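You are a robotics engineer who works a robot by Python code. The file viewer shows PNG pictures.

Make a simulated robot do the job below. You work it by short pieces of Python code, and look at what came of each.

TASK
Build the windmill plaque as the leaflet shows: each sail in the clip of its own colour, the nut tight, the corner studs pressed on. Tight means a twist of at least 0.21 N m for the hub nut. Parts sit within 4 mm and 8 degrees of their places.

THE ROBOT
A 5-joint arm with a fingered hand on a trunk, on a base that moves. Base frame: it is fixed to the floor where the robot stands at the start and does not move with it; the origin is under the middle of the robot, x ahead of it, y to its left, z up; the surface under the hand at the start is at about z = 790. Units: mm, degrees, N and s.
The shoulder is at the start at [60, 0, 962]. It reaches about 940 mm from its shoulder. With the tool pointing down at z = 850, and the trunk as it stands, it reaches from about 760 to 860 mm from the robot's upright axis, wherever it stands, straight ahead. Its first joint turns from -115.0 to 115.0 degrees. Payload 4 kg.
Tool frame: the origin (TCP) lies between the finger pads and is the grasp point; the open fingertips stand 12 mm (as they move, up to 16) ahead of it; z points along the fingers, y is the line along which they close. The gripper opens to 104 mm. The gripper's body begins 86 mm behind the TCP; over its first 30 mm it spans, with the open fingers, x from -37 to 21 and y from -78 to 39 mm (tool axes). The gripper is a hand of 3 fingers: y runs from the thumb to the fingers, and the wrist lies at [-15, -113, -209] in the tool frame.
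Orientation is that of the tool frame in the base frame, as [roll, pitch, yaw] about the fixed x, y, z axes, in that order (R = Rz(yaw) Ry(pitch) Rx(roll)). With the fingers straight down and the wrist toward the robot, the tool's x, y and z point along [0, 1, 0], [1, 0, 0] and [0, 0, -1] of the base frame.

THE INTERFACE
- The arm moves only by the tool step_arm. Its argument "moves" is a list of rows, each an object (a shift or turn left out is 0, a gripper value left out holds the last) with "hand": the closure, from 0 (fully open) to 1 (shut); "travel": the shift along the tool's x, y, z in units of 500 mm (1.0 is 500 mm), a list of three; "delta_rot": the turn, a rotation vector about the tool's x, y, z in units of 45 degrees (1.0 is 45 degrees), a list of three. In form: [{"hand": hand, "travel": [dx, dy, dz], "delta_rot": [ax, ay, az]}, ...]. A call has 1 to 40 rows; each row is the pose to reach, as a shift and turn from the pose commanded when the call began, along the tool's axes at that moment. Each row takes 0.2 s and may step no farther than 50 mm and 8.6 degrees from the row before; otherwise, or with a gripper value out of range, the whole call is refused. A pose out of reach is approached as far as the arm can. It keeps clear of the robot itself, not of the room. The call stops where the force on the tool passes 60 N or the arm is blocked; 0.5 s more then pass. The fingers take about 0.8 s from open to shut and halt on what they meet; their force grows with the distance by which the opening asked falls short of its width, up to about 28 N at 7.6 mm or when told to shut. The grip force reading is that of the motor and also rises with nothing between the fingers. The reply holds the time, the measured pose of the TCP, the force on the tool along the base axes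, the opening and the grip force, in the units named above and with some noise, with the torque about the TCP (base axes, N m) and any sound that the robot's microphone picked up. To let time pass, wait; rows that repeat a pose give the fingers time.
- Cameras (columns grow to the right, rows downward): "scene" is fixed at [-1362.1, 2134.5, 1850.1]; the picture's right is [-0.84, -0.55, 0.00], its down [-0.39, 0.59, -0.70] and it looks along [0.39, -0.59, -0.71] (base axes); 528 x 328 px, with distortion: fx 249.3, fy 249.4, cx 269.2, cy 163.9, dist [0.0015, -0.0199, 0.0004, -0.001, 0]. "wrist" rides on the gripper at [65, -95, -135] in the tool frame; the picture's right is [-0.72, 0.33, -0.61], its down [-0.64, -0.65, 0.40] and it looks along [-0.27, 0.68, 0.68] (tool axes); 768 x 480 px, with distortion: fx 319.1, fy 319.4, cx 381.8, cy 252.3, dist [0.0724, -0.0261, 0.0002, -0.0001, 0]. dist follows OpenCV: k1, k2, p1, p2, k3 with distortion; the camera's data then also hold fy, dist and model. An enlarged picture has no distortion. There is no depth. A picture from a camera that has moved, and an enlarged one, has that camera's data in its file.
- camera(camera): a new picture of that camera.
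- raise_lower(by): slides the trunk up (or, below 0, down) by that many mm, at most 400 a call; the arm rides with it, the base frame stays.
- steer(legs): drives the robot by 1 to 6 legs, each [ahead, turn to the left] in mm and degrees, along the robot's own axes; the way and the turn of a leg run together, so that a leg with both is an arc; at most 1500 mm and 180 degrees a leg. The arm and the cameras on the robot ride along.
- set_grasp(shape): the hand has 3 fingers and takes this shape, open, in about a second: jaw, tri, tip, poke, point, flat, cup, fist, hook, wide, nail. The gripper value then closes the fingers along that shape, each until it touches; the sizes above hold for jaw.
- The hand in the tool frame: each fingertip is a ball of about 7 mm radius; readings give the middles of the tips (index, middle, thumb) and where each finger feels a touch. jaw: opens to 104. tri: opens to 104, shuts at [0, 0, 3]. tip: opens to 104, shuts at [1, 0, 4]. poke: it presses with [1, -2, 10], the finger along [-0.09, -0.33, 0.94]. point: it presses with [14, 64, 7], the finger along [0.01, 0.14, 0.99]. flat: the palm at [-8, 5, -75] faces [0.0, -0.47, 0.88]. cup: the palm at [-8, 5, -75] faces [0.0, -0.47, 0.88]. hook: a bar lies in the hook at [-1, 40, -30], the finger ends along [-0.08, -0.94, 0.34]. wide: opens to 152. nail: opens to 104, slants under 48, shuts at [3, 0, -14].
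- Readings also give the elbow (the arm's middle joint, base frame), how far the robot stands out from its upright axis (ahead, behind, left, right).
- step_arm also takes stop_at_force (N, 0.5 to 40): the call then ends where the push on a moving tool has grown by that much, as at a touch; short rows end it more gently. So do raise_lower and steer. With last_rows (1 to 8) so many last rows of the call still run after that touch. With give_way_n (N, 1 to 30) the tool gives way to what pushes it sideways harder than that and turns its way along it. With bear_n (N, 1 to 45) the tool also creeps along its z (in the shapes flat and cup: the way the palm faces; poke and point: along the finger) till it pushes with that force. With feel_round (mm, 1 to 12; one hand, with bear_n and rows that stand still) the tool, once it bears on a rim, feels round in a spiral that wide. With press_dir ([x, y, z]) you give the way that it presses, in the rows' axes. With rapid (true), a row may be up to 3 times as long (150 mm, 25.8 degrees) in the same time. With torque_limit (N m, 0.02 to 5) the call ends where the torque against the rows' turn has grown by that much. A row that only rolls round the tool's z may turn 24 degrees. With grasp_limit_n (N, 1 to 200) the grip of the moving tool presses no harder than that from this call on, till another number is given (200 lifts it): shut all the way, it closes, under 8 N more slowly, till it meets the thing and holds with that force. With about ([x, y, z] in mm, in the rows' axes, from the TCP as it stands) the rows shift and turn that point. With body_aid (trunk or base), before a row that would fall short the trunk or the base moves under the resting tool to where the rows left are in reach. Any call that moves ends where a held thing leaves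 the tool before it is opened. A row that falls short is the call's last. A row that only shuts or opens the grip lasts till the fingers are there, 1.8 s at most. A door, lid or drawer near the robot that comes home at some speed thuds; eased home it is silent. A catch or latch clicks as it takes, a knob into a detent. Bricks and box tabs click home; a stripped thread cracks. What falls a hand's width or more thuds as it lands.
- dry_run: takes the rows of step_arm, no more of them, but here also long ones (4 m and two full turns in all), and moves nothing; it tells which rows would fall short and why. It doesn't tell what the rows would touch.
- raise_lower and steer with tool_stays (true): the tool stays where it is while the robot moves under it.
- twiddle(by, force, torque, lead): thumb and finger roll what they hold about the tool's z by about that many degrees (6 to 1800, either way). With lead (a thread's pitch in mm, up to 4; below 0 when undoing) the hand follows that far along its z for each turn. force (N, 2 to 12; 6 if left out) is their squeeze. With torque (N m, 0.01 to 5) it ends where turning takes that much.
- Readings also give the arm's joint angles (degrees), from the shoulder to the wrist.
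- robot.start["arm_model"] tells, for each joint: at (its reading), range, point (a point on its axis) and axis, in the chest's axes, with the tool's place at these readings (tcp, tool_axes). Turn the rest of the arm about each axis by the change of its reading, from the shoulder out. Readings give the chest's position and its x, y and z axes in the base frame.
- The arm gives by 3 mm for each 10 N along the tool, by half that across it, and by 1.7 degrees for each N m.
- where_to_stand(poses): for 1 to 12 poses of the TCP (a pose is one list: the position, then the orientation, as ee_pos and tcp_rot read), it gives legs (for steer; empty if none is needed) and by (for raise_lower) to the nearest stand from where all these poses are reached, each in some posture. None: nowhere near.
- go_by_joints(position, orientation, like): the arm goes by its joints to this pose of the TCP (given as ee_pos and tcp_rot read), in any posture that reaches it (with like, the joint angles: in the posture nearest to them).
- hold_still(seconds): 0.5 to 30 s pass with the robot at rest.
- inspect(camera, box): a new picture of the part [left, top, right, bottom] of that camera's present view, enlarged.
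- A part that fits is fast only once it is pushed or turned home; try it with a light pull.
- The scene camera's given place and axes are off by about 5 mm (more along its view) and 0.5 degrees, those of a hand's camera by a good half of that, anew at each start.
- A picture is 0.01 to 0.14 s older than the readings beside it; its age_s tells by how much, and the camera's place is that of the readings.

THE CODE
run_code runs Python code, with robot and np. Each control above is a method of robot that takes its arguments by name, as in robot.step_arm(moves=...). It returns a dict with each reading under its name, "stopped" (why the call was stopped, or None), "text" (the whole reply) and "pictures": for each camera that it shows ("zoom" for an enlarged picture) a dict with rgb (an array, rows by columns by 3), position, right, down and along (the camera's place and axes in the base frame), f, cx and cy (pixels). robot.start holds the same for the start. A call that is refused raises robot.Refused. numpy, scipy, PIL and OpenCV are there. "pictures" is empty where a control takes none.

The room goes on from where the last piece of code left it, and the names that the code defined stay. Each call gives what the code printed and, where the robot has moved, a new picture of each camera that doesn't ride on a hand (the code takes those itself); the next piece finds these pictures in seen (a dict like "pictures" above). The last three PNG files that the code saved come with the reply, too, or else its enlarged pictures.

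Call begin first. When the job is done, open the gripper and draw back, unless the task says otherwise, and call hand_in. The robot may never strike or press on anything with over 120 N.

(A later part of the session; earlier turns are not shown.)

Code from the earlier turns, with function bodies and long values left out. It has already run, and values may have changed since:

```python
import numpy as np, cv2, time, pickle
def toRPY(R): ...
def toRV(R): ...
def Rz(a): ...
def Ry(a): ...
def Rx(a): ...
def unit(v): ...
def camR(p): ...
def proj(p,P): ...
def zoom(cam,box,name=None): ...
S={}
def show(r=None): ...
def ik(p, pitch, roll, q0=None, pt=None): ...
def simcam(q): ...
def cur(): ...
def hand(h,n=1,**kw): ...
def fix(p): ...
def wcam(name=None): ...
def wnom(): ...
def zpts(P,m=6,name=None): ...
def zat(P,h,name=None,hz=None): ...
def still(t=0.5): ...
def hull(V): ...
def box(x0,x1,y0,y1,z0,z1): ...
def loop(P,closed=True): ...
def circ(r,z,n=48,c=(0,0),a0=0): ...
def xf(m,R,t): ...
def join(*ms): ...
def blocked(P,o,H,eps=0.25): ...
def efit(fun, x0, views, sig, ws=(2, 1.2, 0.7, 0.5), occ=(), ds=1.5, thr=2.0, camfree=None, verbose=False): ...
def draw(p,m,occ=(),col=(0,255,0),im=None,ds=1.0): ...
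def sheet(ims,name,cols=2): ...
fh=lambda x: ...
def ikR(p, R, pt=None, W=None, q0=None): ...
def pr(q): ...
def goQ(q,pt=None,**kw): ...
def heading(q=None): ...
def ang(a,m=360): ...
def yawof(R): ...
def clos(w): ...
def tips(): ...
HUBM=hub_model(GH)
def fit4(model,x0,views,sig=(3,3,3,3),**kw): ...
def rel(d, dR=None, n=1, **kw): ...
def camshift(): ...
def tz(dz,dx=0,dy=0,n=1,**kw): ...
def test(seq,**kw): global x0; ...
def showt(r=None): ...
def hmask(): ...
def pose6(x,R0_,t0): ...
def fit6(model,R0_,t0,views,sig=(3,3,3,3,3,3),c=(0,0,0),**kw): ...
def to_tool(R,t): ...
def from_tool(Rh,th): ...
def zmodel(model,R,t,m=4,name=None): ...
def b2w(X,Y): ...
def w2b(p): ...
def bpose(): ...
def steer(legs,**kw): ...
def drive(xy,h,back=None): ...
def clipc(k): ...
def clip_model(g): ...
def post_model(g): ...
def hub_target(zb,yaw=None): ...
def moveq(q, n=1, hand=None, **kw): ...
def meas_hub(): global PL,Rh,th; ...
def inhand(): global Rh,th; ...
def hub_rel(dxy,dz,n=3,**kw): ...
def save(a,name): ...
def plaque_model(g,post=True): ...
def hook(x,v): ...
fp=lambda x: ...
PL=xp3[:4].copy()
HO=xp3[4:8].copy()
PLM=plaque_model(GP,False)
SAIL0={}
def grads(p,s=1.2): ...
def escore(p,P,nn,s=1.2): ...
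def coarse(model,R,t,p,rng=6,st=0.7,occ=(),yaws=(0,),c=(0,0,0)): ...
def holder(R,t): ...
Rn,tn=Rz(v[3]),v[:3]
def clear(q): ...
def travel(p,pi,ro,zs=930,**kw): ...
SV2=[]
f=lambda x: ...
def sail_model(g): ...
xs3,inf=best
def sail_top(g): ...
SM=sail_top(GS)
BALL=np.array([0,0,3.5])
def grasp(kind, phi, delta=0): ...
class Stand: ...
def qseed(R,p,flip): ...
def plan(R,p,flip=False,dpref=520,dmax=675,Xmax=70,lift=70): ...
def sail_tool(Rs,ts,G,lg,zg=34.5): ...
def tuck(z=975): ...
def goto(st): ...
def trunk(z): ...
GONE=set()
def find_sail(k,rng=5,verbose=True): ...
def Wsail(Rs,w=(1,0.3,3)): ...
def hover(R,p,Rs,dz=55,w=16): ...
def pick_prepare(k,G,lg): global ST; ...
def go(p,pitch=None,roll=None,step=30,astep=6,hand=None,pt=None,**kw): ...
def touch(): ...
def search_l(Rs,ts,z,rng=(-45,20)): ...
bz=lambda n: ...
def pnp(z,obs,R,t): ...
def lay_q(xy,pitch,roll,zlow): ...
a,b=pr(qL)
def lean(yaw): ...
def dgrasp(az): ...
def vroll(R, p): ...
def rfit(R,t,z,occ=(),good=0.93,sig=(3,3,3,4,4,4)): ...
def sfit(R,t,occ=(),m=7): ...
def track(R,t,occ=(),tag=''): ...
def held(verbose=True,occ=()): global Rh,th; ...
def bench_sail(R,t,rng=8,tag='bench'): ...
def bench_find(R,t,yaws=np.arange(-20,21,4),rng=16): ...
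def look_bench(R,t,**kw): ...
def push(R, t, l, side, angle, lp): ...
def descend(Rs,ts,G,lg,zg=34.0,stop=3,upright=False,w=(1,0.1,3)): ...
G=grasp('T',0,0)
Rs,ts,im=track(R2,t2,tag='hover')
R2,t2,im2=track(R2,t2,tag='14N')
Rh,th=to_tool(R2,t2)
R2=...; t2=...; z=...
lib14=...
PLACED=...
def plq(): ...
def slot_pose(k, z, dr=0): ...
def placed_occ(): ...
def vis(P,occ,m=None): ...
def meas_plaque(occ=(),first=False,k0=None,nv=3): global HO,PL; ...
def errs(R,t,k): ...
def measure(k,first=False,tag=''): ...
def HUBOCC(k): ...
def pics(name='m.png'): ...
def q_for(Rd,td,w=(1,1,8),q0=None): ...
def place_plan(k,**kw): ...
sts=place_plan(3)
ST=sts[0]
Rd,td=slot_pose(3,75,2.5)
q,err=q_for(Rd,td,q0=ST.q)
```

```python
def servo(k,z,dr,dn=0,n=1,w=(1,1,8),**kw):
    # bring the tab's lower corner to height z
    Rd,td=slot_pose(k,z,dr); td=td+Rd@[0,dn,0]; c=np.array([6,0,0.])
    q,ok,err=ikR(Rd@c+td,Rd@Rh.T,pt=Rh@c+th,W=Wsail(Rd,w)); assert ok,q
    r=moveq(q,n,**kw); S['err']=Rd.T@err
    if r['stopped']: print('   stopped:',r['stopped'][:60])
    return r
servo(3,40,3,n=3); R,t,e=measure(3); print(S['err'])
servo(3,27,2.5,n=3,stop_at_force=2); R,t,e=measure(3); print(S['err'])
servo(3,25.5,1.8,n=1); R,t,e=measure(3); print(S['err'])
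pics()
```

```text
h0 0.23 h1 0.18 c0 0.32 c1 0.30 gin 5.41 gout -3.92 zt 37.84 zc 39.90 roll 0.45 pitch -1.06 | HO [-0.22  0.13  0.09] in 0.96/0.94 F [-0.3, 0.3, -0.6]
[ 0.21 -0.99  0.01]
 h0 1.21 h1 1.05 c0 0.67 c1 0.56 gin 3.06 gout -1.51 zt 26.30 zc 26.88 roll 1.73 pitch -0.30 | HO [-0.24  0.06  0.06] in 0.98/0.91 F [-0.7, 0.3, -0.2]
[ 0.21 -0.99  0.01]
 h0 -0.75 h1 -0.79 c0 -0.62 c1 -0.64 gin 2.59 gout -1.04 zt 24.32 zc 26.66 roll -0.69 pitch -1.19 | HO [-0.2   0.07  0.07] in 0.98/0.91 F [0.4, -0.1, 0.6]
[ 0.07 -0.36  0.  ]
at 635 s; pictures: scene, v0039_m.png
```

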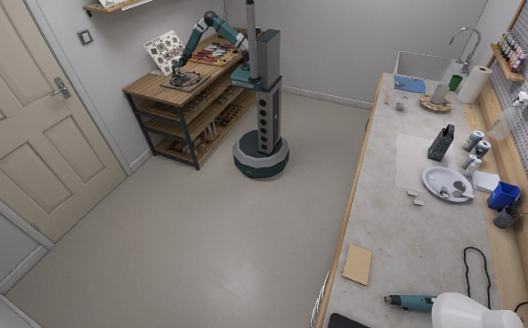

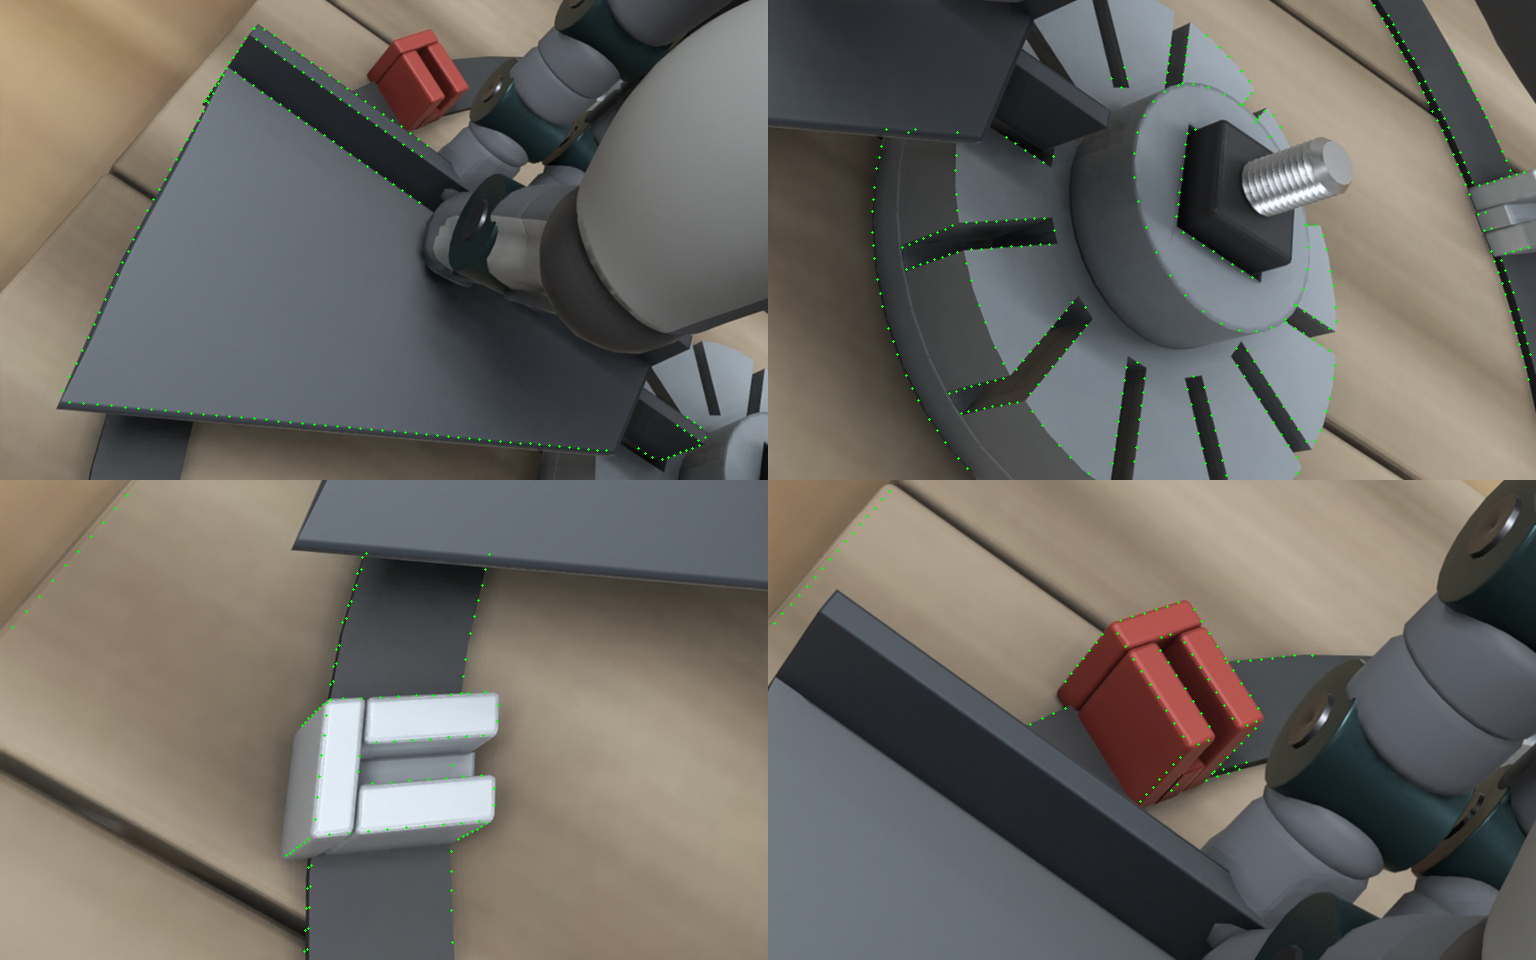

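```python
rel([0,0,4])
smsrc = r'''
def sail_model(g):
    t,lt,ht,H,L,lb,ho,hb,sl,lB,nB,lA,nA,lM,nM,lW,tb,sk=g; t=t/2
    prof=[(0,0),(0,ht),(lt,ht),(lt,H),(L,H),(L,ho),(lb,ho),(lb,0)]
    E=loop([(a,t,b) for a,b in prof])+loop([(a,-t,b) for a,b in prof])+[(np.array([a,t,b]),np.array([a,-t,b])) for a,b in prof]
    N=[np.zeros(3)]*len(E)
    bl=np.array([(a,b,hb-np.tan(np.radians(sl))*b) for a,b in [(lt,t),(lB,nB),(lA,nA),(lM,nM),(lW,t)]])
    lo=bl-np.array([0,sk,tb]); up=unit(bl[0]-lo[0])
    for a,b,c,d in zip(bl[:-1],bl[1:],lo[:-1],lo[1:]):
        n=unit(np.cross(up,b-a)); E+=[(a,b),(c,d)]; N+=[np.zeros(3),unit(n-0.15*up)]
    E+=[(bl[0],bl[-1])]; N+=[np.array([0,1.,-0.08])]
    return {'E':np.array(E,float),'N':np.array(N),'V':[box(0,lb,-t,t,0,ht),box(lt,L,-t,t,ho,H),np.r_[bl,lo]]}
'''
exec(smsrc); open('lib9.py','w').write(smsrc)
f=lambda x: xf(sail_model(x[5:]),Rz(x[3])@Rx(x[4]),x[:3])
occ0=holder(Rn,tn)+xf(SM,Rn,SAIL0['N1'][:3])['V']
for tb,sk in [(2,0),(2,0.6),(2.5,0.3)]:
    x0=np.r_[xs3[:-1],tb,sk]
    xs4,inf=efit(f,x0,SV2,[2]*5+[0.5]*16+[0.5,0.5],occ=occ0,camfree=0.6,ws=(1,0.7,0.5,0.4,0.3,0.3),ds=1.5)
    print(xs4,inf['med'],inf['in'])
R,t=from_tool(Rh,th)
za=zat(R@[105,45,12]+t,16); zb=zat(R@[16,10,14]+t,19,hz=14); zc=zat(R@[112,8,28]+t,18,hz=14)
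M=xf(sail_model(xs4[5:]),R,t)
sheet([draw(a,M,ds=2.5) for a in (za,zb,zc)]+[draw(inf['views'][6],f(xs4),occ0,ds=3)],'p.png')
```

```text
[453.86 366.42 796.41  11.33  -2.67   2.94  24.56  15.55  38.89 125.59 112.39  13.04  27.87  16.65  24.55  18.99 113.61  58.02 120.5   30.21 125.35
   1.5    0.2 ] 0.043 0.98
[453.88 366.43 796.42  11.33  -2.67   2.93  24.56  15.55  38.89 125.58 112.38  13.04  27.86  16.63  24.55  19.   113.54  57.98 120.55  30.18 125.4
   1.88   0.5 ] 0.045 0.98
[453.88 366.43 796.43  11.33  -2.67   2.93  24.56  15.55  38.89 125.58 112.38  13.04  27.86  16.63  24.55  19.   113.54  57.99 120.54  30.17 125.4
   1.92   0.52] 0.045 0.98
at 636 s; pictures: scene, v0040_p.png
```

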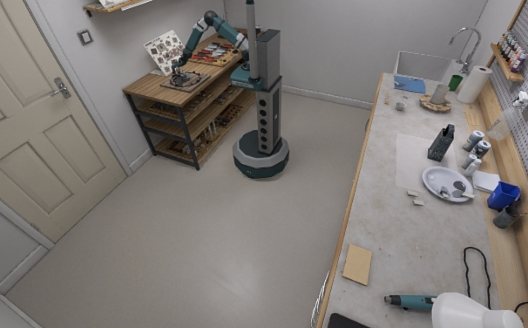

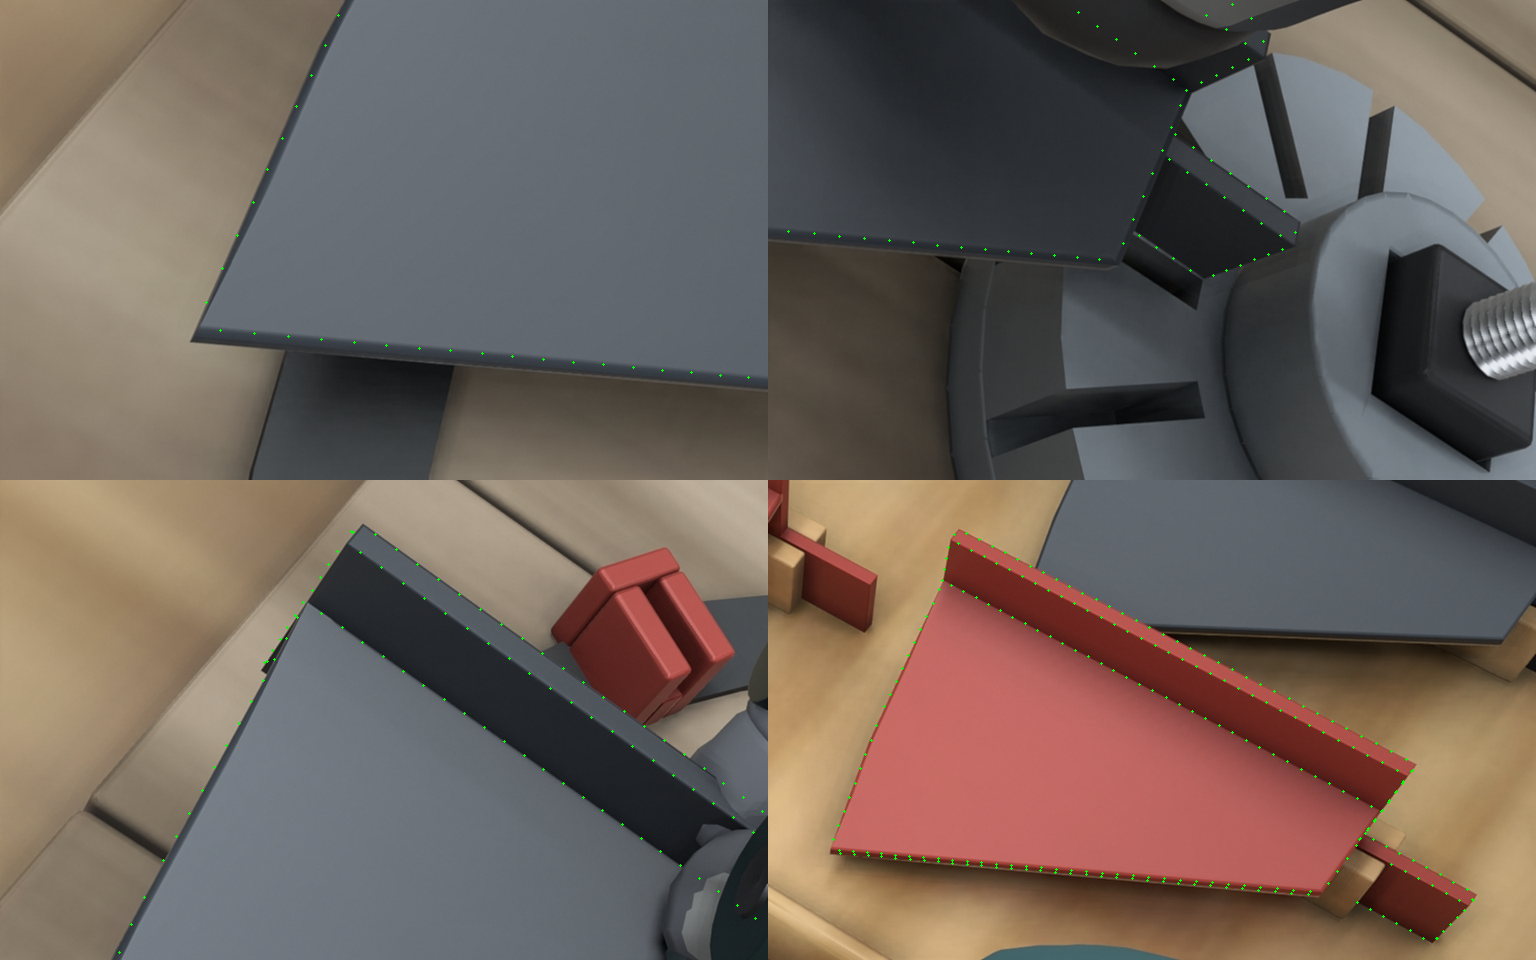

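```python
src=open('lib4.py').read()
src=src.replace("'N':NN(m)@R.T}","'N':NN(m)@R.T,'O':OO(m)@R.T}")
src=src.replace("'N':np.concatenate([NN(m) for m in ms])}","'N':np.concatenate([NN(m) for m in ms]),'O':np.concatenate([OO(m) for m in ms])}\ndef OO(m): return np.array(m['O']) if 'O' in m else np.zeros((len(m['E']),3))\ndef offs(m,p,I,P,uv,nn):\n    O=OO(m)[I]; return np.sign(((proj(p,P+0.1*O)-uv)*nn).sum(1))")
src=src.replace("            d,ok,g=search(p,uv,nn,np.maximum(w*sc,1.5),thr)","            sg=offs(m,p,I,P,uv,nn); sc2=np.linalg.norm(proj(p,P+0.1*np.cross(P-p['position'],E_[I,1]-E_[I,0])/np.linalg.norm(np.cross(P-p['position'],E_[I,1]-E_[I,0]),axis=1)[:,None])-uv,axis=1)*10\n            uv=uv+nn*(sg*np.linalg.norm(OO(m)[I],axis=1)*sc2)[:,None]\n            d,ok,g=search(p,uv,nn,np.maximum(w*sc,1.5),thr)")
src=src.replace("D=[]; tot=0","D=[]; tot=0; E_=np.array(m['E']); SG=[]")
src=src.replace("np.sqrt(np.minimum(g[ok],10)/10)))","np.sqrt(np.minimum(g[ok],10)/10))); SG.append((sg*sc2/sc)[ok])")
src=src.replace("            E=np.array(fun(x[:n])['E'])\n","            mm=fun(x[:n]); E=np.array(mm['E']); rr=np.linalg.norm(OO(mm),axis=1)\n")
src=src.replace(".sum(1)/sc for i,I,T,u,nn,sc,g in D])",".sum(1)/sc+s_*rr[I] for (i,I,T,u,nn,sc,g),s_ in zip(D,SG)])")
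src=src.replace("np.minimum(G,15)**0.7","np.minimum(G,25)**0.9")
src=src.replace("    for u in uv: cv2.circle","    if len(I): uv=uv+nn*(offs(m,p,I,P,uv,nn)*np.linalg.norm(OO(m)[I],axis=1)*sc)[:,None]\n    for u in uv: cv2.circle")
open('lib4.py','w').write(src); exec(src)
smsrc = r'''
def sail_model(g):
    t,lt,ht,H,L,lb,ho,hb,sl,lB,nB,lA,nA,lM,nM,lW,r,ha=g; t=t/2
    prof=[(0,0),(0,ht),(lt,ht),(lt,H),(L,H),(L,ho),(lb,ho),(lb,0)]
    E=loop([(a,t,b) for a,b in prof])+loop([(a,-t,b) for a,b in prof])+[(np.array([a,t,b]),np.array([a,-t,b])) for a,b in prof]
    N=[np.zeros(3)]*len(E); O=[np.zeros(3)]*len(E); ts=np.tan(np.radians(sl))
    bl=np.array([(a,b,ha-ts*b) for a,b in [(lB,t),(lB,nB),(lA,nA),(lM,nM),(lW,t)]]); up=unit([0,ts,1])
    for a,b in zip(bl[:-1],bl[1:]):
        E+=[(a,b)]; N+=[np.zeros(3)]; O+=[unit(np.cross(up,b-a))*r]
    E+=[(np.array([lt+.5,t,hb-ts*t]),np.array([L-.5,t,hb-ts*t]))]; N+=[np.array([0,1.,-0.08])]; O+=[np.zeros(3)]
    ins=bl+np.array([[.6,0,0],[.6,-.6,.2],[-.6,-.9,.3],[-.6,0,0],[-.6,0,0]])
    return {'E':np.array(E,float),'N':np.array(N),'O':np.array(O),'V':[box(0,lb,-t,t,0,ht),box(lt,L,-t,t,ho,H),np.r_[ins+[0,0,.45],ins-[0,0,.9]]]}
'''
exec(smsrc); open('lib9.py','w').write(smsrc)
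f=lambda x: xf(sail_model(x[5:]),Rz(x[3])@Rx(x[4]),x[:3])
x0=xs4.copy(); x0[5+9]=25.3; x0[5+10]-=0.5; x0[5+11]-=0.8; x0[5+12]-=0.6; x0[5+13]-=0.8; x0[5+15]-=0.8; x0[-2]=0.9; x0[-1]=27.0
for rep in range(2):
    xs5,inf=efit(f,x0,SV2,[2]*5+[0.7]*18,occ=occ0,camfree=0.6,ws=(1.2,1,0.7,0.5,0.4,0.3),ds=1.5); print(xs5,inf['med'],inf['in']); x0=xs5
SMo=SM; SM=sail_model(xs5[5:]); GS5=xs5[5:].copy()
R,t=from_tool(Rh,th); m=hmask(); z=zmodel(SM,R,t,m=6)
for ro in (-1.5,0,1.5):
    R1=R@Rx(ro); c=np.array([65,0,30.]); o=fit6(SM,R1,R@c+t-R1@c,[z],c=(65,0,20),ws=(1.5,1.2,0.8,0.5,0.4),occ=S['occ']); print(toRPY(o[0]),o[1],o[2]['in'],o[2]['med'])
o2=fit6(SM,R,t,[za,zb,zc],c=(65,0,20),ws=(1.5,1.2,0.8,0.5,0.4),occ=S['occ'],ds=1); print('hi',toRPY(o2[0]),o2[1],o2[2]['in'],o2[2]['med'])
M=xf(SM,o[0],o[1]); sheet([draw(a,M,ds=2.5) for a in (za,zb,zc,z)],'p.png')
```

```text
[453.94 366.34 796.34  11.32  -2.68   2.95  24.57  15.52  38.89 125.55 112.36  13.03  27.86  16.64  25.24  18.13 113.03  56.63 119.7   30.29 124.55
   1.18  26.93] 0.043 0.97
[453.95 366.35 796.35  11.32  -2.68   2.94  24.57  15.52  38.89 125.55 112.36  13.03  27.85  16.66  25.34  18.08 112.98  56.5  119.59  30.39 124.47
   1.25  26.91] 0.043 0.97
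[ -0.51  -0.74 100.17] [415.78 840.52 839.09] 0.95 0.071
[ -0.43  -0.74 100.18] [415.77 840.52 839.1 ] 0.95 0.066
[  0.16  -0.85 100.25] [415.6  840.57 838.79] 0.96 0.072
hi [ -1.4   -1.87 100.81] [415.22 840.99 839.78] 0.86 0.035
at 636 s; pictures: v0041_p.png
```

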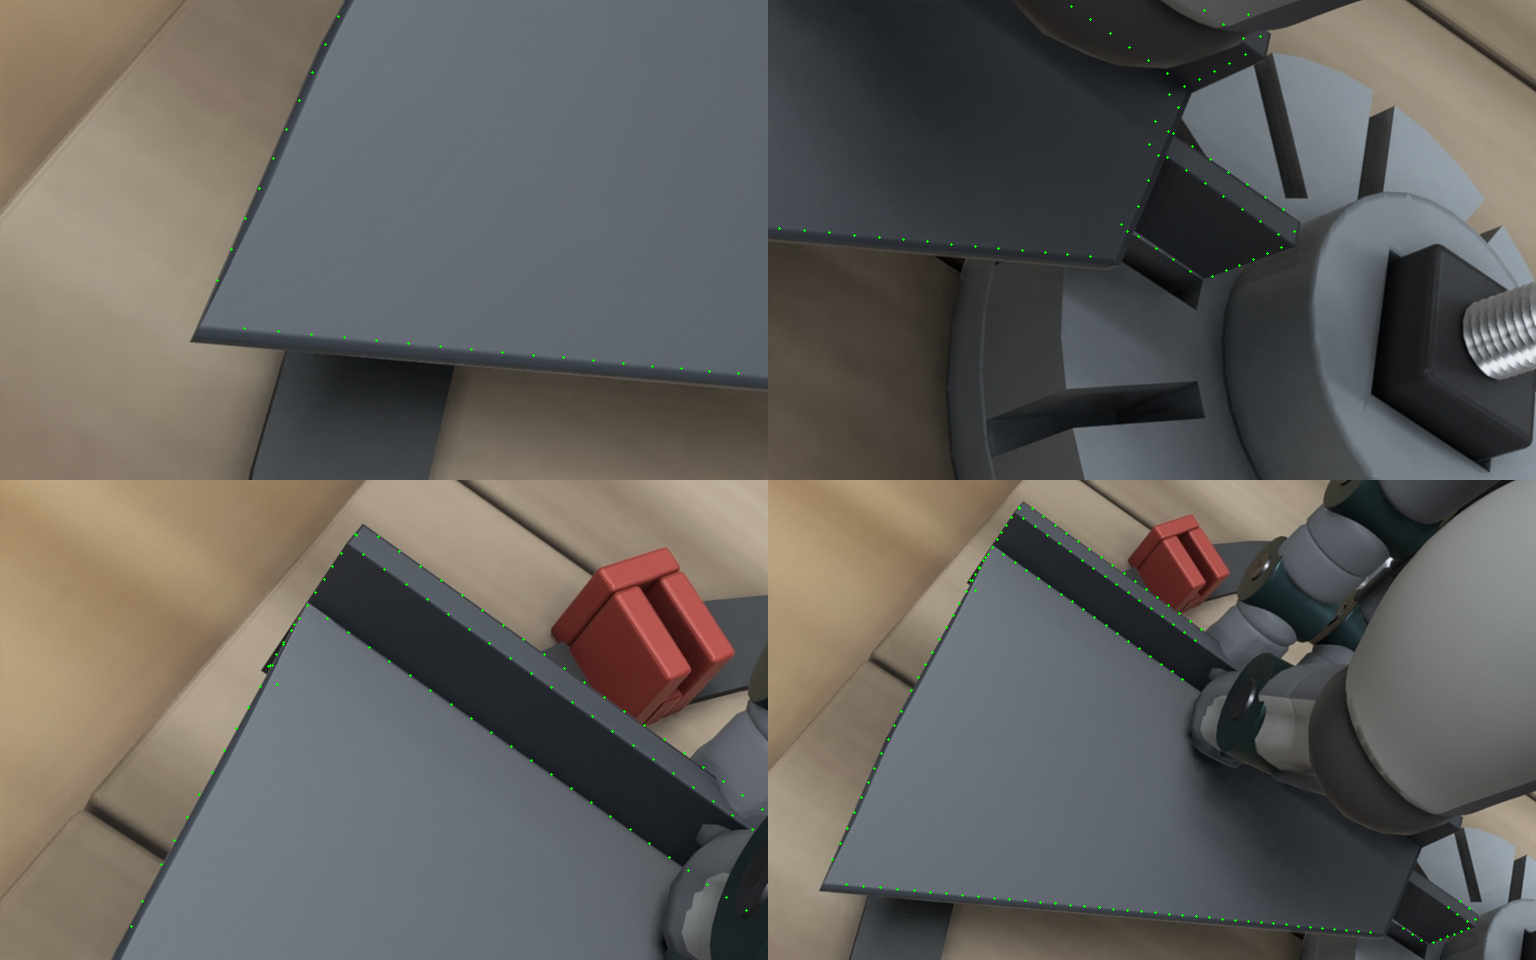

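```python
SM=SMo
_m=sail_model(GS5); keep=list(range(24))+[28]
SW={'E':_m['E'][keep],'N':_m['N'][keep],'V':[_m['V'][0],_m['V'][1],np.array([(a,b,27.85-0.299*b+c) for a,b in [(23.8,1.5),(23.8,20),(114.5,59.6),(121.6,30.5),(126.2,1.5)] for c in (-0.3,-2.4)])]}
def fine(R,t,occ=(),Z=None):
    if Z is None:
        m=hmask(); Z=[zpts(box(-1,45,-2,2,0,40)@R.T+t,4),zpts(box(78,127,-2,2,2,40)@R.T+t,4)]; Z=[z for z in Z if z is not None]
        for z in Z: z['mask']=m
    R2,t2,i=fit6(SW,R,t,Z,c=(65,0,25),sig=(1,1,1,1.5,1.5,1.5),ws=(1.2,0.8,0.5,0.35,0.3),occ=occ,ds=0.8)
    return R2,t2,i,Z
R,t=from_tool(Rh,th); R2,t2,i,Z=fine(R,t,S['occ']); print(toRPY(R2),t2,i['in'],i['med'],i['n'],i['sd'])
for ro,pi in ((-1.5,0),(1.5,0),(0,0.7),(0,-0.7)):
    R1=R@Rx(ro)@Ry(pi); c=np.array([65,0,30.]); o=fine(R1,R@c+t-R1@c,S['occ'],Z); print(toRPY(o[0]),o[1],o[2]['in'],o[2]['med'])
sheet([draw(z,xf(SW,R2,t2),S['occ'],ds=1.5) for z in Z],'p.png')
```

```text
[ -1.2   -1.46 100.51] [415.15 840.88 839.79] 1.0 0.026 238 [0.41 0.13 0.54 0.39 0.37 0.28]
[ -1.3   -1.48 100.5 ] [415.16 840.88 839.8 ] 1.0 0.022
[ -1.09  -1.45 100.52] [415.14 840.87 839.77] 1.0 0.034
[ -1.17  -1.37 100.44] [415.23 840.8  839.69] 1.0 0.022
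[ -1.22  -1.51 100.54] [415.15 840.89 839.8 ] 1.0 0.026
at 636 s; pictures: v0042_p.png
```

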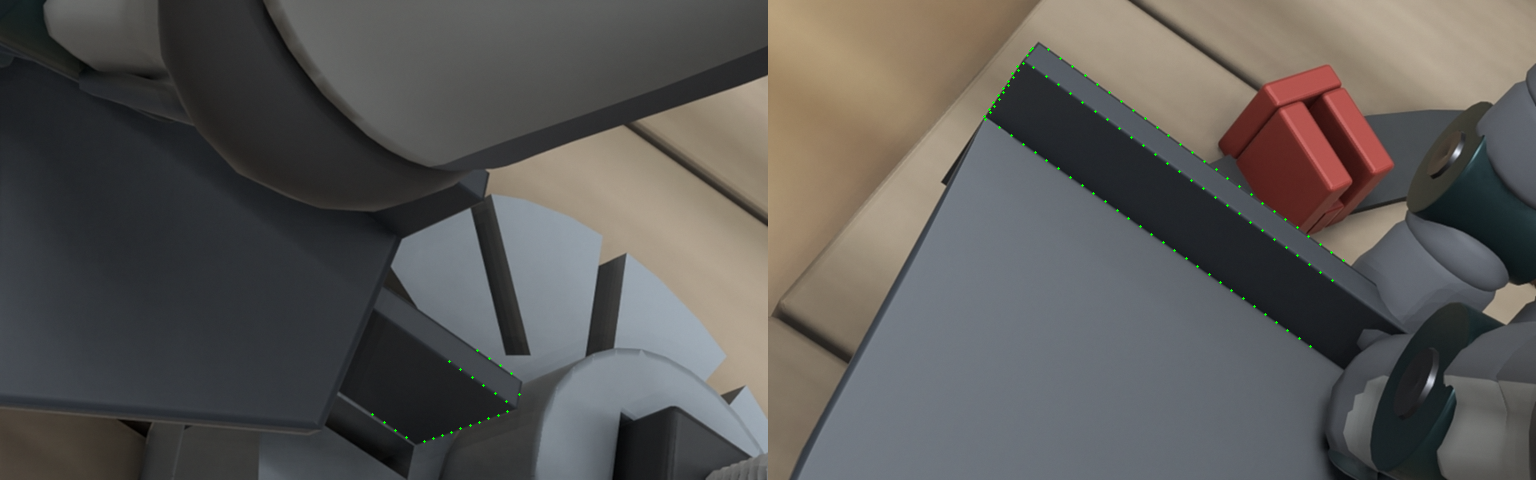

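```python
lib15 = r'''
_hmask0=hmask if '_hmask0' not in globals() else _hmask0
def hmask():
    if S['r']['width']>9 or S['r']['shape'] not in ('jaw','tri'): return _hmask0()
    m=np.full((480,768),255,np.uint8)
    cv2.fillPoly(m,[np.array([[345,312],[347,293],[360,270],[374,252],[394,227],[428,200],[462,181],[476,168],[600,185],[768,220],[768,480],[622,480],[572,428],[523,372],[512,324],[480,339],[442,360],[420,366],[402,362],[386,349],[362,344],[347,333]])],0)
    return m
def held(verbose=True,occ=(),prec=True):
    global Rh,th
    R,t=from_tool(Rh,th); R2,t2,i,z=sfit(R,t,occ); c=np.array([65,0,20.]); S['heldq']=i['in']; S['Z']=[]
    if prec:
        R3,t3,j,Z=fine(R2,t2,occ); S['Z']=Z
        if j['in']>0.8: R2,t2=R3,t3
        S['heldq']=min(i['in'],j['in'])
    if verbose: print('held: shift',R.T@(R2@c+t2-R@c-t),'turn',toRV(R.T@R2),'rpy',toRPY(R2),'in',S['heldq'],'w',S['r']['width'],S['r']['gripper_force'],'F',S['r']['contact_force'])
    Rh,th=to_tool(R2,t2)
    return R2,t2,z
def pics(name='m.png',n=4):
    R,t=from_tool(Rh,th); sheet(([draw(z,xf(SW,R,t),S['occ'],ds=1.5) for z in S['Z']]+S['pi']['f']())[:n],name)
'''
open('lib15.py','w').write(lib15); exec(lib15)
R,t,e=measure(3)
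servo(3,26,2.0); R,t,e=measure(3); print(S['err'])
pics(n=2)
```

```text
h0 -0.75 h1 -0.77 c0 -0.57 c1 -0.57 gin 2.54 gout -0.98 zt 28.29 zc 31.13 roll -1.22 pitch -1.45 | HO [-0.16  0.07  0.04] in 0.94/0.90 F [-0.1, -0.5, -1.2]
 h0 0.40 h1 0.42 c0 0.86 c1 0.89 gin 2.47 gout -0.93 zt 26.18 zc 28.45 roll 0.58 pitch -1.16 | HO [-0.23  0.09  0.05] in 0.97/0.91 F [-0.3, -0.3, -0.4]
[ 0.26 -1.23  0.01]
at 637 s; pictures: scene, v0043_m.png
```

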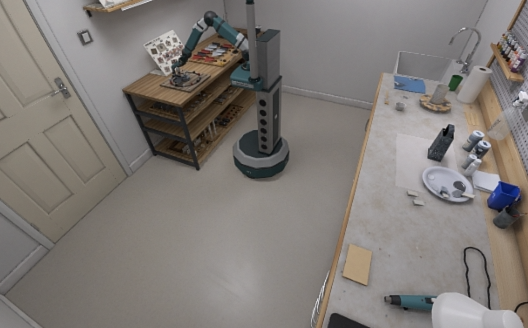

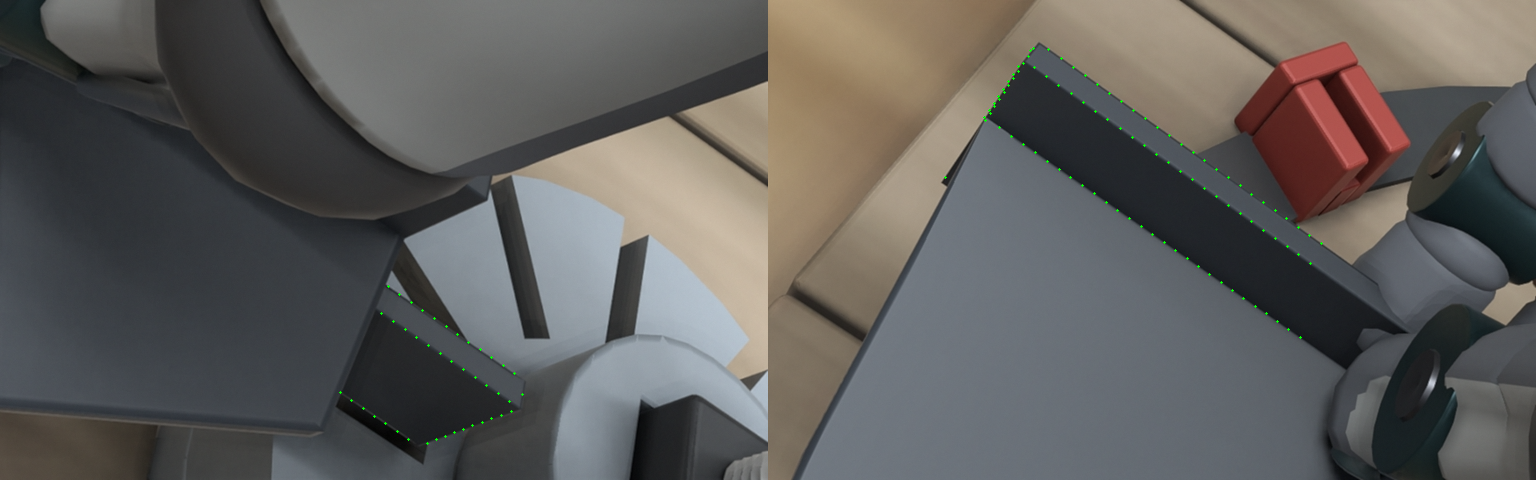

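```python
servo(3,21,1.5,dn=0.3*e['h0'],n=4,stop_at_force=2); R,t,e=measure(3); pics(n=2)
```

```text
h0 -0.49 h1 -0.47 c0 -0.04 c1 -0.01 gin 2.86 gout -1.36 zt 21.35 zc 24.10 roll -0.15 pitch -1.40 | HO [-0.23  0.13  0.05] in 0.96/0.91 F [-0.4, -0.8, -0.1]
at 638 s; pictures: scene, v0044_m.png
```

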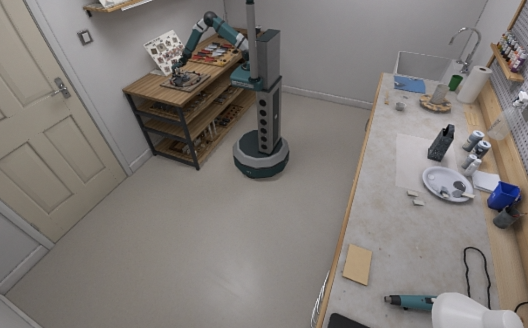

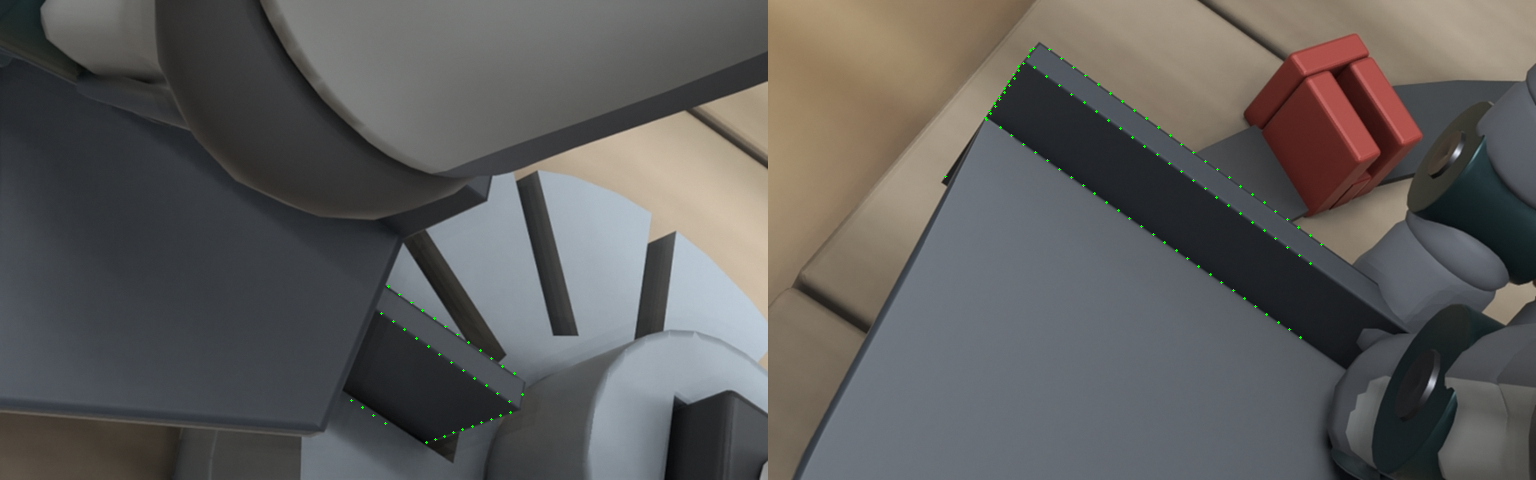

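```python
servo(3,16.8,-0.1,dn=-0.15,n=3,stop_at_force=2.5); R,t,e=measure(3)
if abs(e['c0'])<0.8 and e['gout']>0.1:
    servo(3,11.5,0,dn=0.4*e['c0'],n=4,stop_at_force=2.5); R,t,e=measure(3)
pics(n=2)
```

```text
h0 -0.13 h1 -0.13 c0 0.23 c1 0.24 gin 0.03 gout 1.48 zt 16.46 zc 18.79 roll 0.40 pitch -1.19 | HO [-0.26  0.11  0.04] in 0.95/0.91 F [0.1, 0.3, -0.8]
 h0 0.27 h1 0.13 c0 -0.19 c1 -0.30 gin 0.92 gout 0.65 zt 11.98 zc 15.15 roll 0.60 pitch -1.62 | HO [-0.31  0.08  0.02] in 0.96/0.89 F [0.0, -0.7, 0.0]
at 640 s; pictures: scene, v0045_m.png
```

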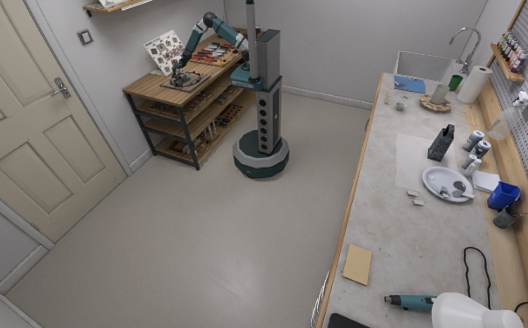

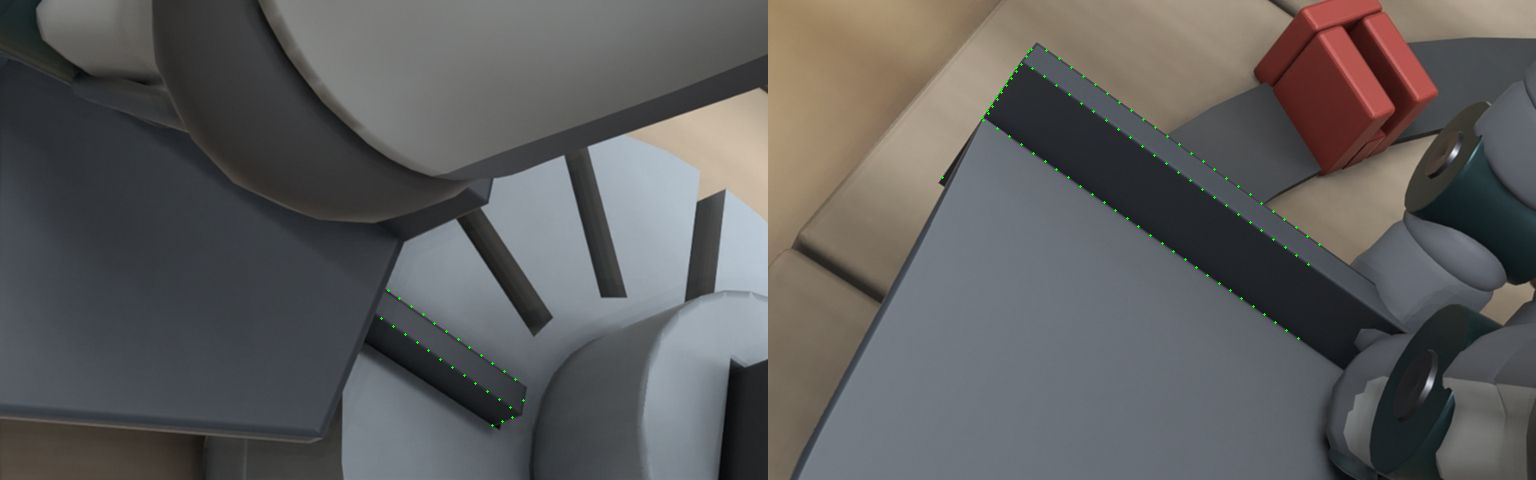

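```python
servo(3,7,0,n=4,stop_at_force=3); show(); R,t,e=measure(3)
P,_=cur(); r=go(P-[0,0,4],step=1.2,stop_at_force=5); show(); R,t,e=measure(3)
pics(n=2)
```

```text
t 641.2 pos [399.8, 908.2, 855.2] rot [176.8, -8.9, 101.2] F [0.4, 0.0, 0.3] T [-0.05, 0.0, 0.04] w 0.6 gf 27.8 q [-11.4, 46.1, 98.0, -5.1, 13.7] base [-246.7, 640.0, 10.2] chestz 1111.0 STOP: None
    touch: [[4.7, 3.3, 2.7], [-12.1, 2.1, 2.9], [-0.6, -0.6, 3.2]] | joints allow a turn about the tool's z of: [0.0, 0.0]
 h0 0.29 h1 0.15 c0 -0.32 c1 -0.46 gin -0.29 gout 1.91 zt 7.79 zc 7.89 roll -0.17 pitch -0.05 | HO [-0.32 -0.02 -0.05] in 0.97/0.93 F [0.4, 0.0, 0.3]
t 642.4 pos [401.1, 907.6, 854.7] rot [176.9, -8.9, 101.2] F [-0.3, 0.8, 0.3] T [-0.06, 0.0, 0.02] w 0.6 gf 27.7 q [-11.3, 46.3, 97.8, -4.9, 13.6] base [-246.7, 640.0, 10.2] chestz 1110.9 STOP: stopped in row 4: the force on the tool changed by as much as was asked; the commanded pose now lies on the row's line, as far along as the tool got
    touch: [[4.7, 3.3, 3.0], [-11.7, 1.6, 2.2], [-1.3, 0.1, 3.3]] | joints allow a turn about the tool's z of: [0.0, 0.0] | stopped in row 4: the force on the tool changed by as much as was asked; the commanded pose now lies on the row's line, as far along as the tool got
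 h0 -0.17 h1 -0.32 c0 -1.01 c1 -1.13 gin -0.78 gout 2.56 zt 7.13 zc 7.08 roll 0.13 pitch 0.02 | HO [-0.05 -0.17 -0.02] in 0.97/0.93 F [-0.3, 0.8, 0.3]
at 642 s; pictures: scene, v0046_m.png
```

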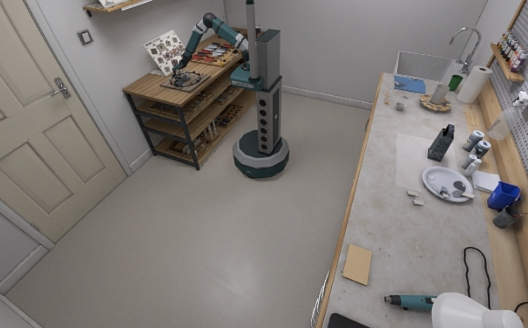

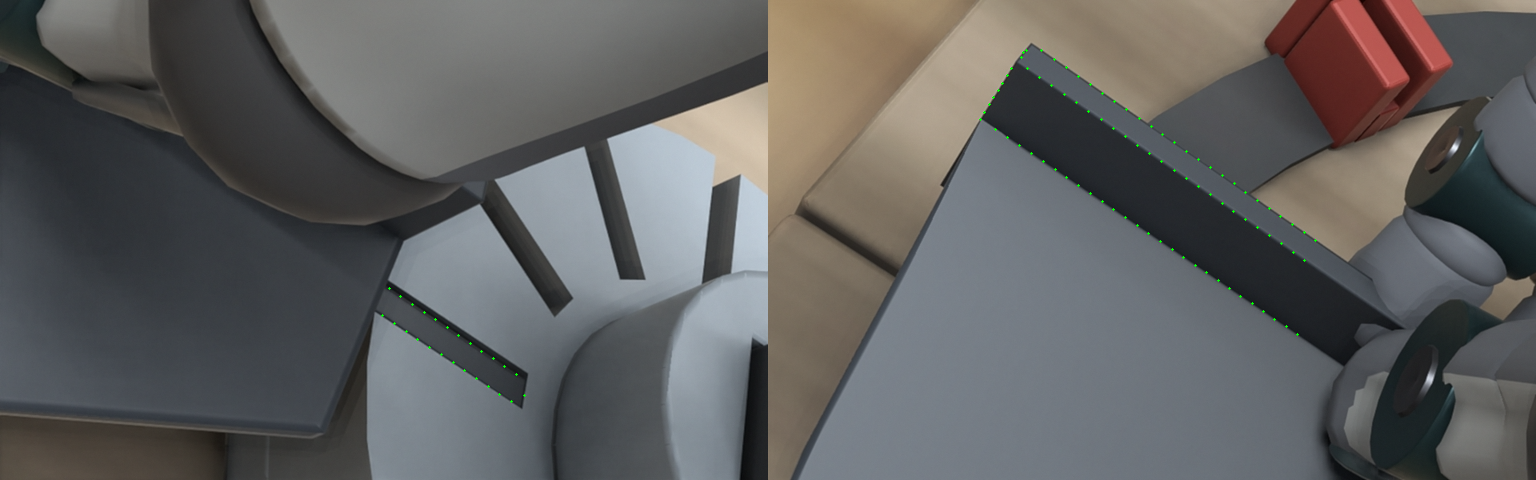

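```python
def release(k):
    R,t=from_tool(Rh,th)
    hand(clos(13),2); print(touch()); P,_=cur(); r=go(P+[0,0,16],step=5,stop_at_force=3); 
    if r['stopped']: print(r['stopped'])
    go(P+[0,0,55]); still()
    Rd,td=slot_pose(k,7); i=meas_plaque(xf(SM,Rd,td)['V'],k0=k); Rd,td=slot_pose(k,7); Rp,tp=plq()
    occ=xf(join(PLM,HUBOCC(k)),Rp,tp)['V']+placed_occ()
    R,t,j,z=sfit(Rd,td,occ); R,t,j2,Z=fine(R,t,occ); e=errs(R,t,k)
    print('placed',k,' '.join('%s %.2f'%kv for kv in e.items()),'HO',HO,j['in'],j2['in'],i['in'])
    PLACED[k]=(Rp.T@R,Rp.T@(t-tp))
    sheet([wcam(),draw(z,xf(SM,R,t),occ,ds=3)],'r.png')
release(3); GONE.add('N1')
```

```text
[]
placed 3 h0 -0.63 h1 -0.49 c0 0.33 c1 0.44 gin -0.19 gout 2.16 zt 7.43 zc 9.32 roll -3.17 pitch -0.96 HO [-0.24 -0.35 -0.46 -0.04] 0.92 1.0 0.92
at 646 s; pictures: scene, v0047_r.png
```

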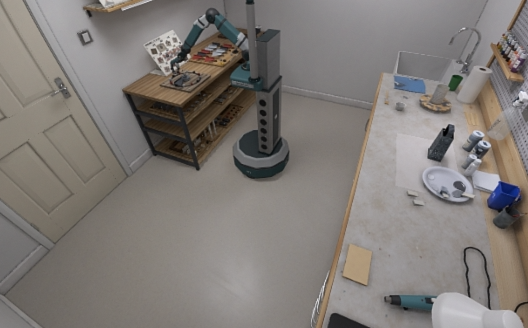

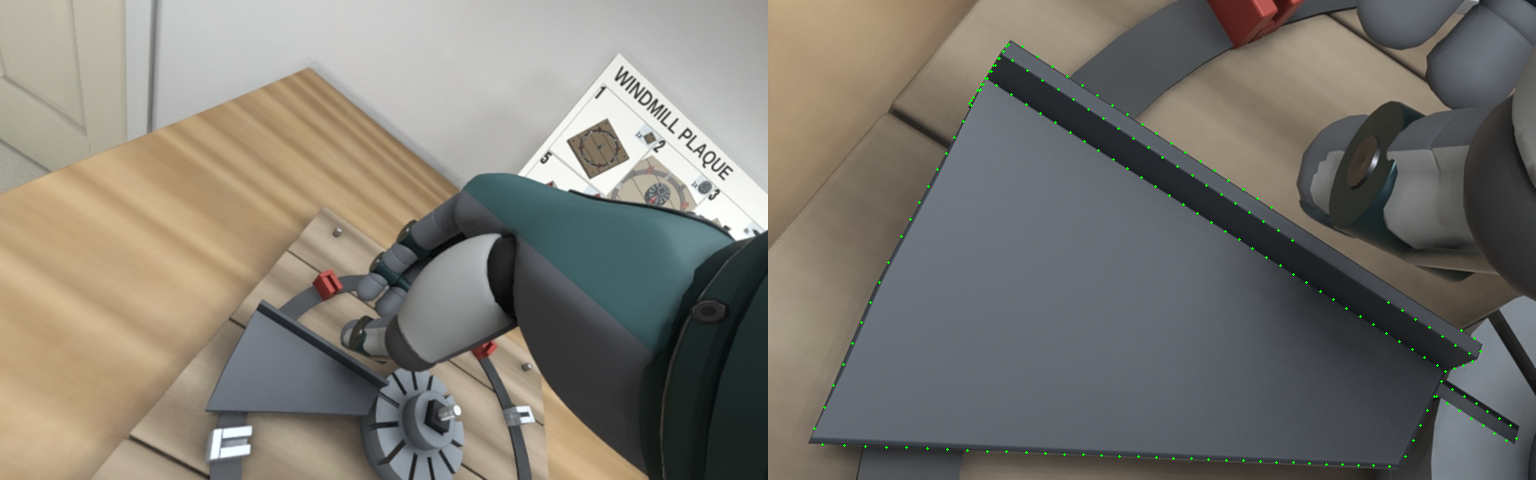

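```python
def view_slot(k):
    Rp,tp=plq(); R,t=Rp@PLACED[k][0],Rp@PLACED[k][1]+tp; keep=PLACED.pop(k)
    i=meas_plaque(xf(SM,R,t)['V'],k0=k); Rp,tp=plq(); R,t=Rp@keep[0],Rp@keep[1]+tp
    occ=xf(join(PLM,HUBOCC(k)),Rp,tp)['V']+placed_occ()
    R,t,j,z=sfit(R,t,occ); R,t,j2,Z=fine(R,t,occ); e=errs(R,t,k); PLACED[k]=(Rp.T@R,Rp.T@(t-tp))
    print('slot',k,' '.join('%s %.2f'%kv for kv in e.items()),'HO',HO,j['in'],j2['in'],i['in'])
    return [draw(z,xf(SW,R,t),occ,ds=2) for z in Z]
Rd,td=slot_pose(3,7); c=Rd@[70,0,0]+td
go(np.r_[c[:2]+[70,30],925],190,120,step=45,astep=8); still(); a=view_slot(3)
go(np.r_[c[:2]+[40,-20],925],185,-130,step=45,astep=8); still(); b=view_slot(3)
sheet(a+b,'r.png')
```

```text
Traceback (most recent call last):
  File "code92", line 10, in <module>
    go(np.r_[c[:2]+[70,30],925],190,120,step=45,astep=8); still(); a=view_slot(3)
    ~~^^^^^^^^^^^^^^^^^^^^^^^^^^^^^^^^^^^^^^^^^^^^^^^^^^
ValueError: unreachable [-11.29  79.7   12.31  98.   120.  ]
at 646 s; pictures: none, as the robot has not moved
```

```python
def best_view(Pts,azs,zr=(900,935),n=500,tilt=40,Rref=np.eye(3),zmin=884):
    rng=np.random.default_rng(2); MK=hmask(); cS=Pts.mean(0); out=[]; cands=[]
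    for it in range(n):
        p=cS+[rng.uniform(-190,150),rng.uniform(-190,190),0]; p[2]=rng.uniform(*zr); pi=rng.uniform(143,195); ro=rng.uniform(-165,165)
        q,ok=ik(p,pi,ro)
        if not ok or q[2]<20: continue
        c=simcam(q); uv=proj(c,Pts); Q=(Pts-c['position'])@camR(c).T
        if Q[:,2].min()<60 or uv.min()<5 or uv[:,0].max()>760 or uv[:,1].max()>475: continue
        if (MK[uv[:,1].astype(int),uv[:,0].astype(int)]==0).any(): continue
        cl=clear(q)
        if cl[0]<zmin or cl[1]<35: continue
        d=Rref.T@(c['position']-cS); cands.append((np.degrees(np.arctan2(d[1],d[0])),np.degrees(np.arctan2(np.hypot(d[0],d[1]),d[2])),p,pi,ro))
    return [min(cands,key=lambda c:abs(ang(c[0]-az))*np.sin(np.radians(tilt))+abs(c[1]-tilt)) for az in azs]
b=best_view(box(0,125,-2,2,0,39)@Rd.T+td,[-90],Rref=Rd,n=900)[0]; print(b)
travel(b[2],b[3],b[4],945); still(); a=view_slot(3); sheet(a,'r.png')
```

```text
(np.float64(-90.18050680503197), np.float64(7.64411717102726), array([360.41, 936.5 , 934.61]), 193.1017981025089, 160.99143718217)
slot 3 h0 -0.47 h1 -0.50 c0 -0.56 c1 -0.62 gin -0.82 gout 2.73 zt 7.52 zc 6.90 roll -3.78 pitch 0.32 HO [-0.39 -0.31 -0.46 -0.15] 0.79 0.8 0.92
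at 654 s; pictures: scene, v0048_r.png
```

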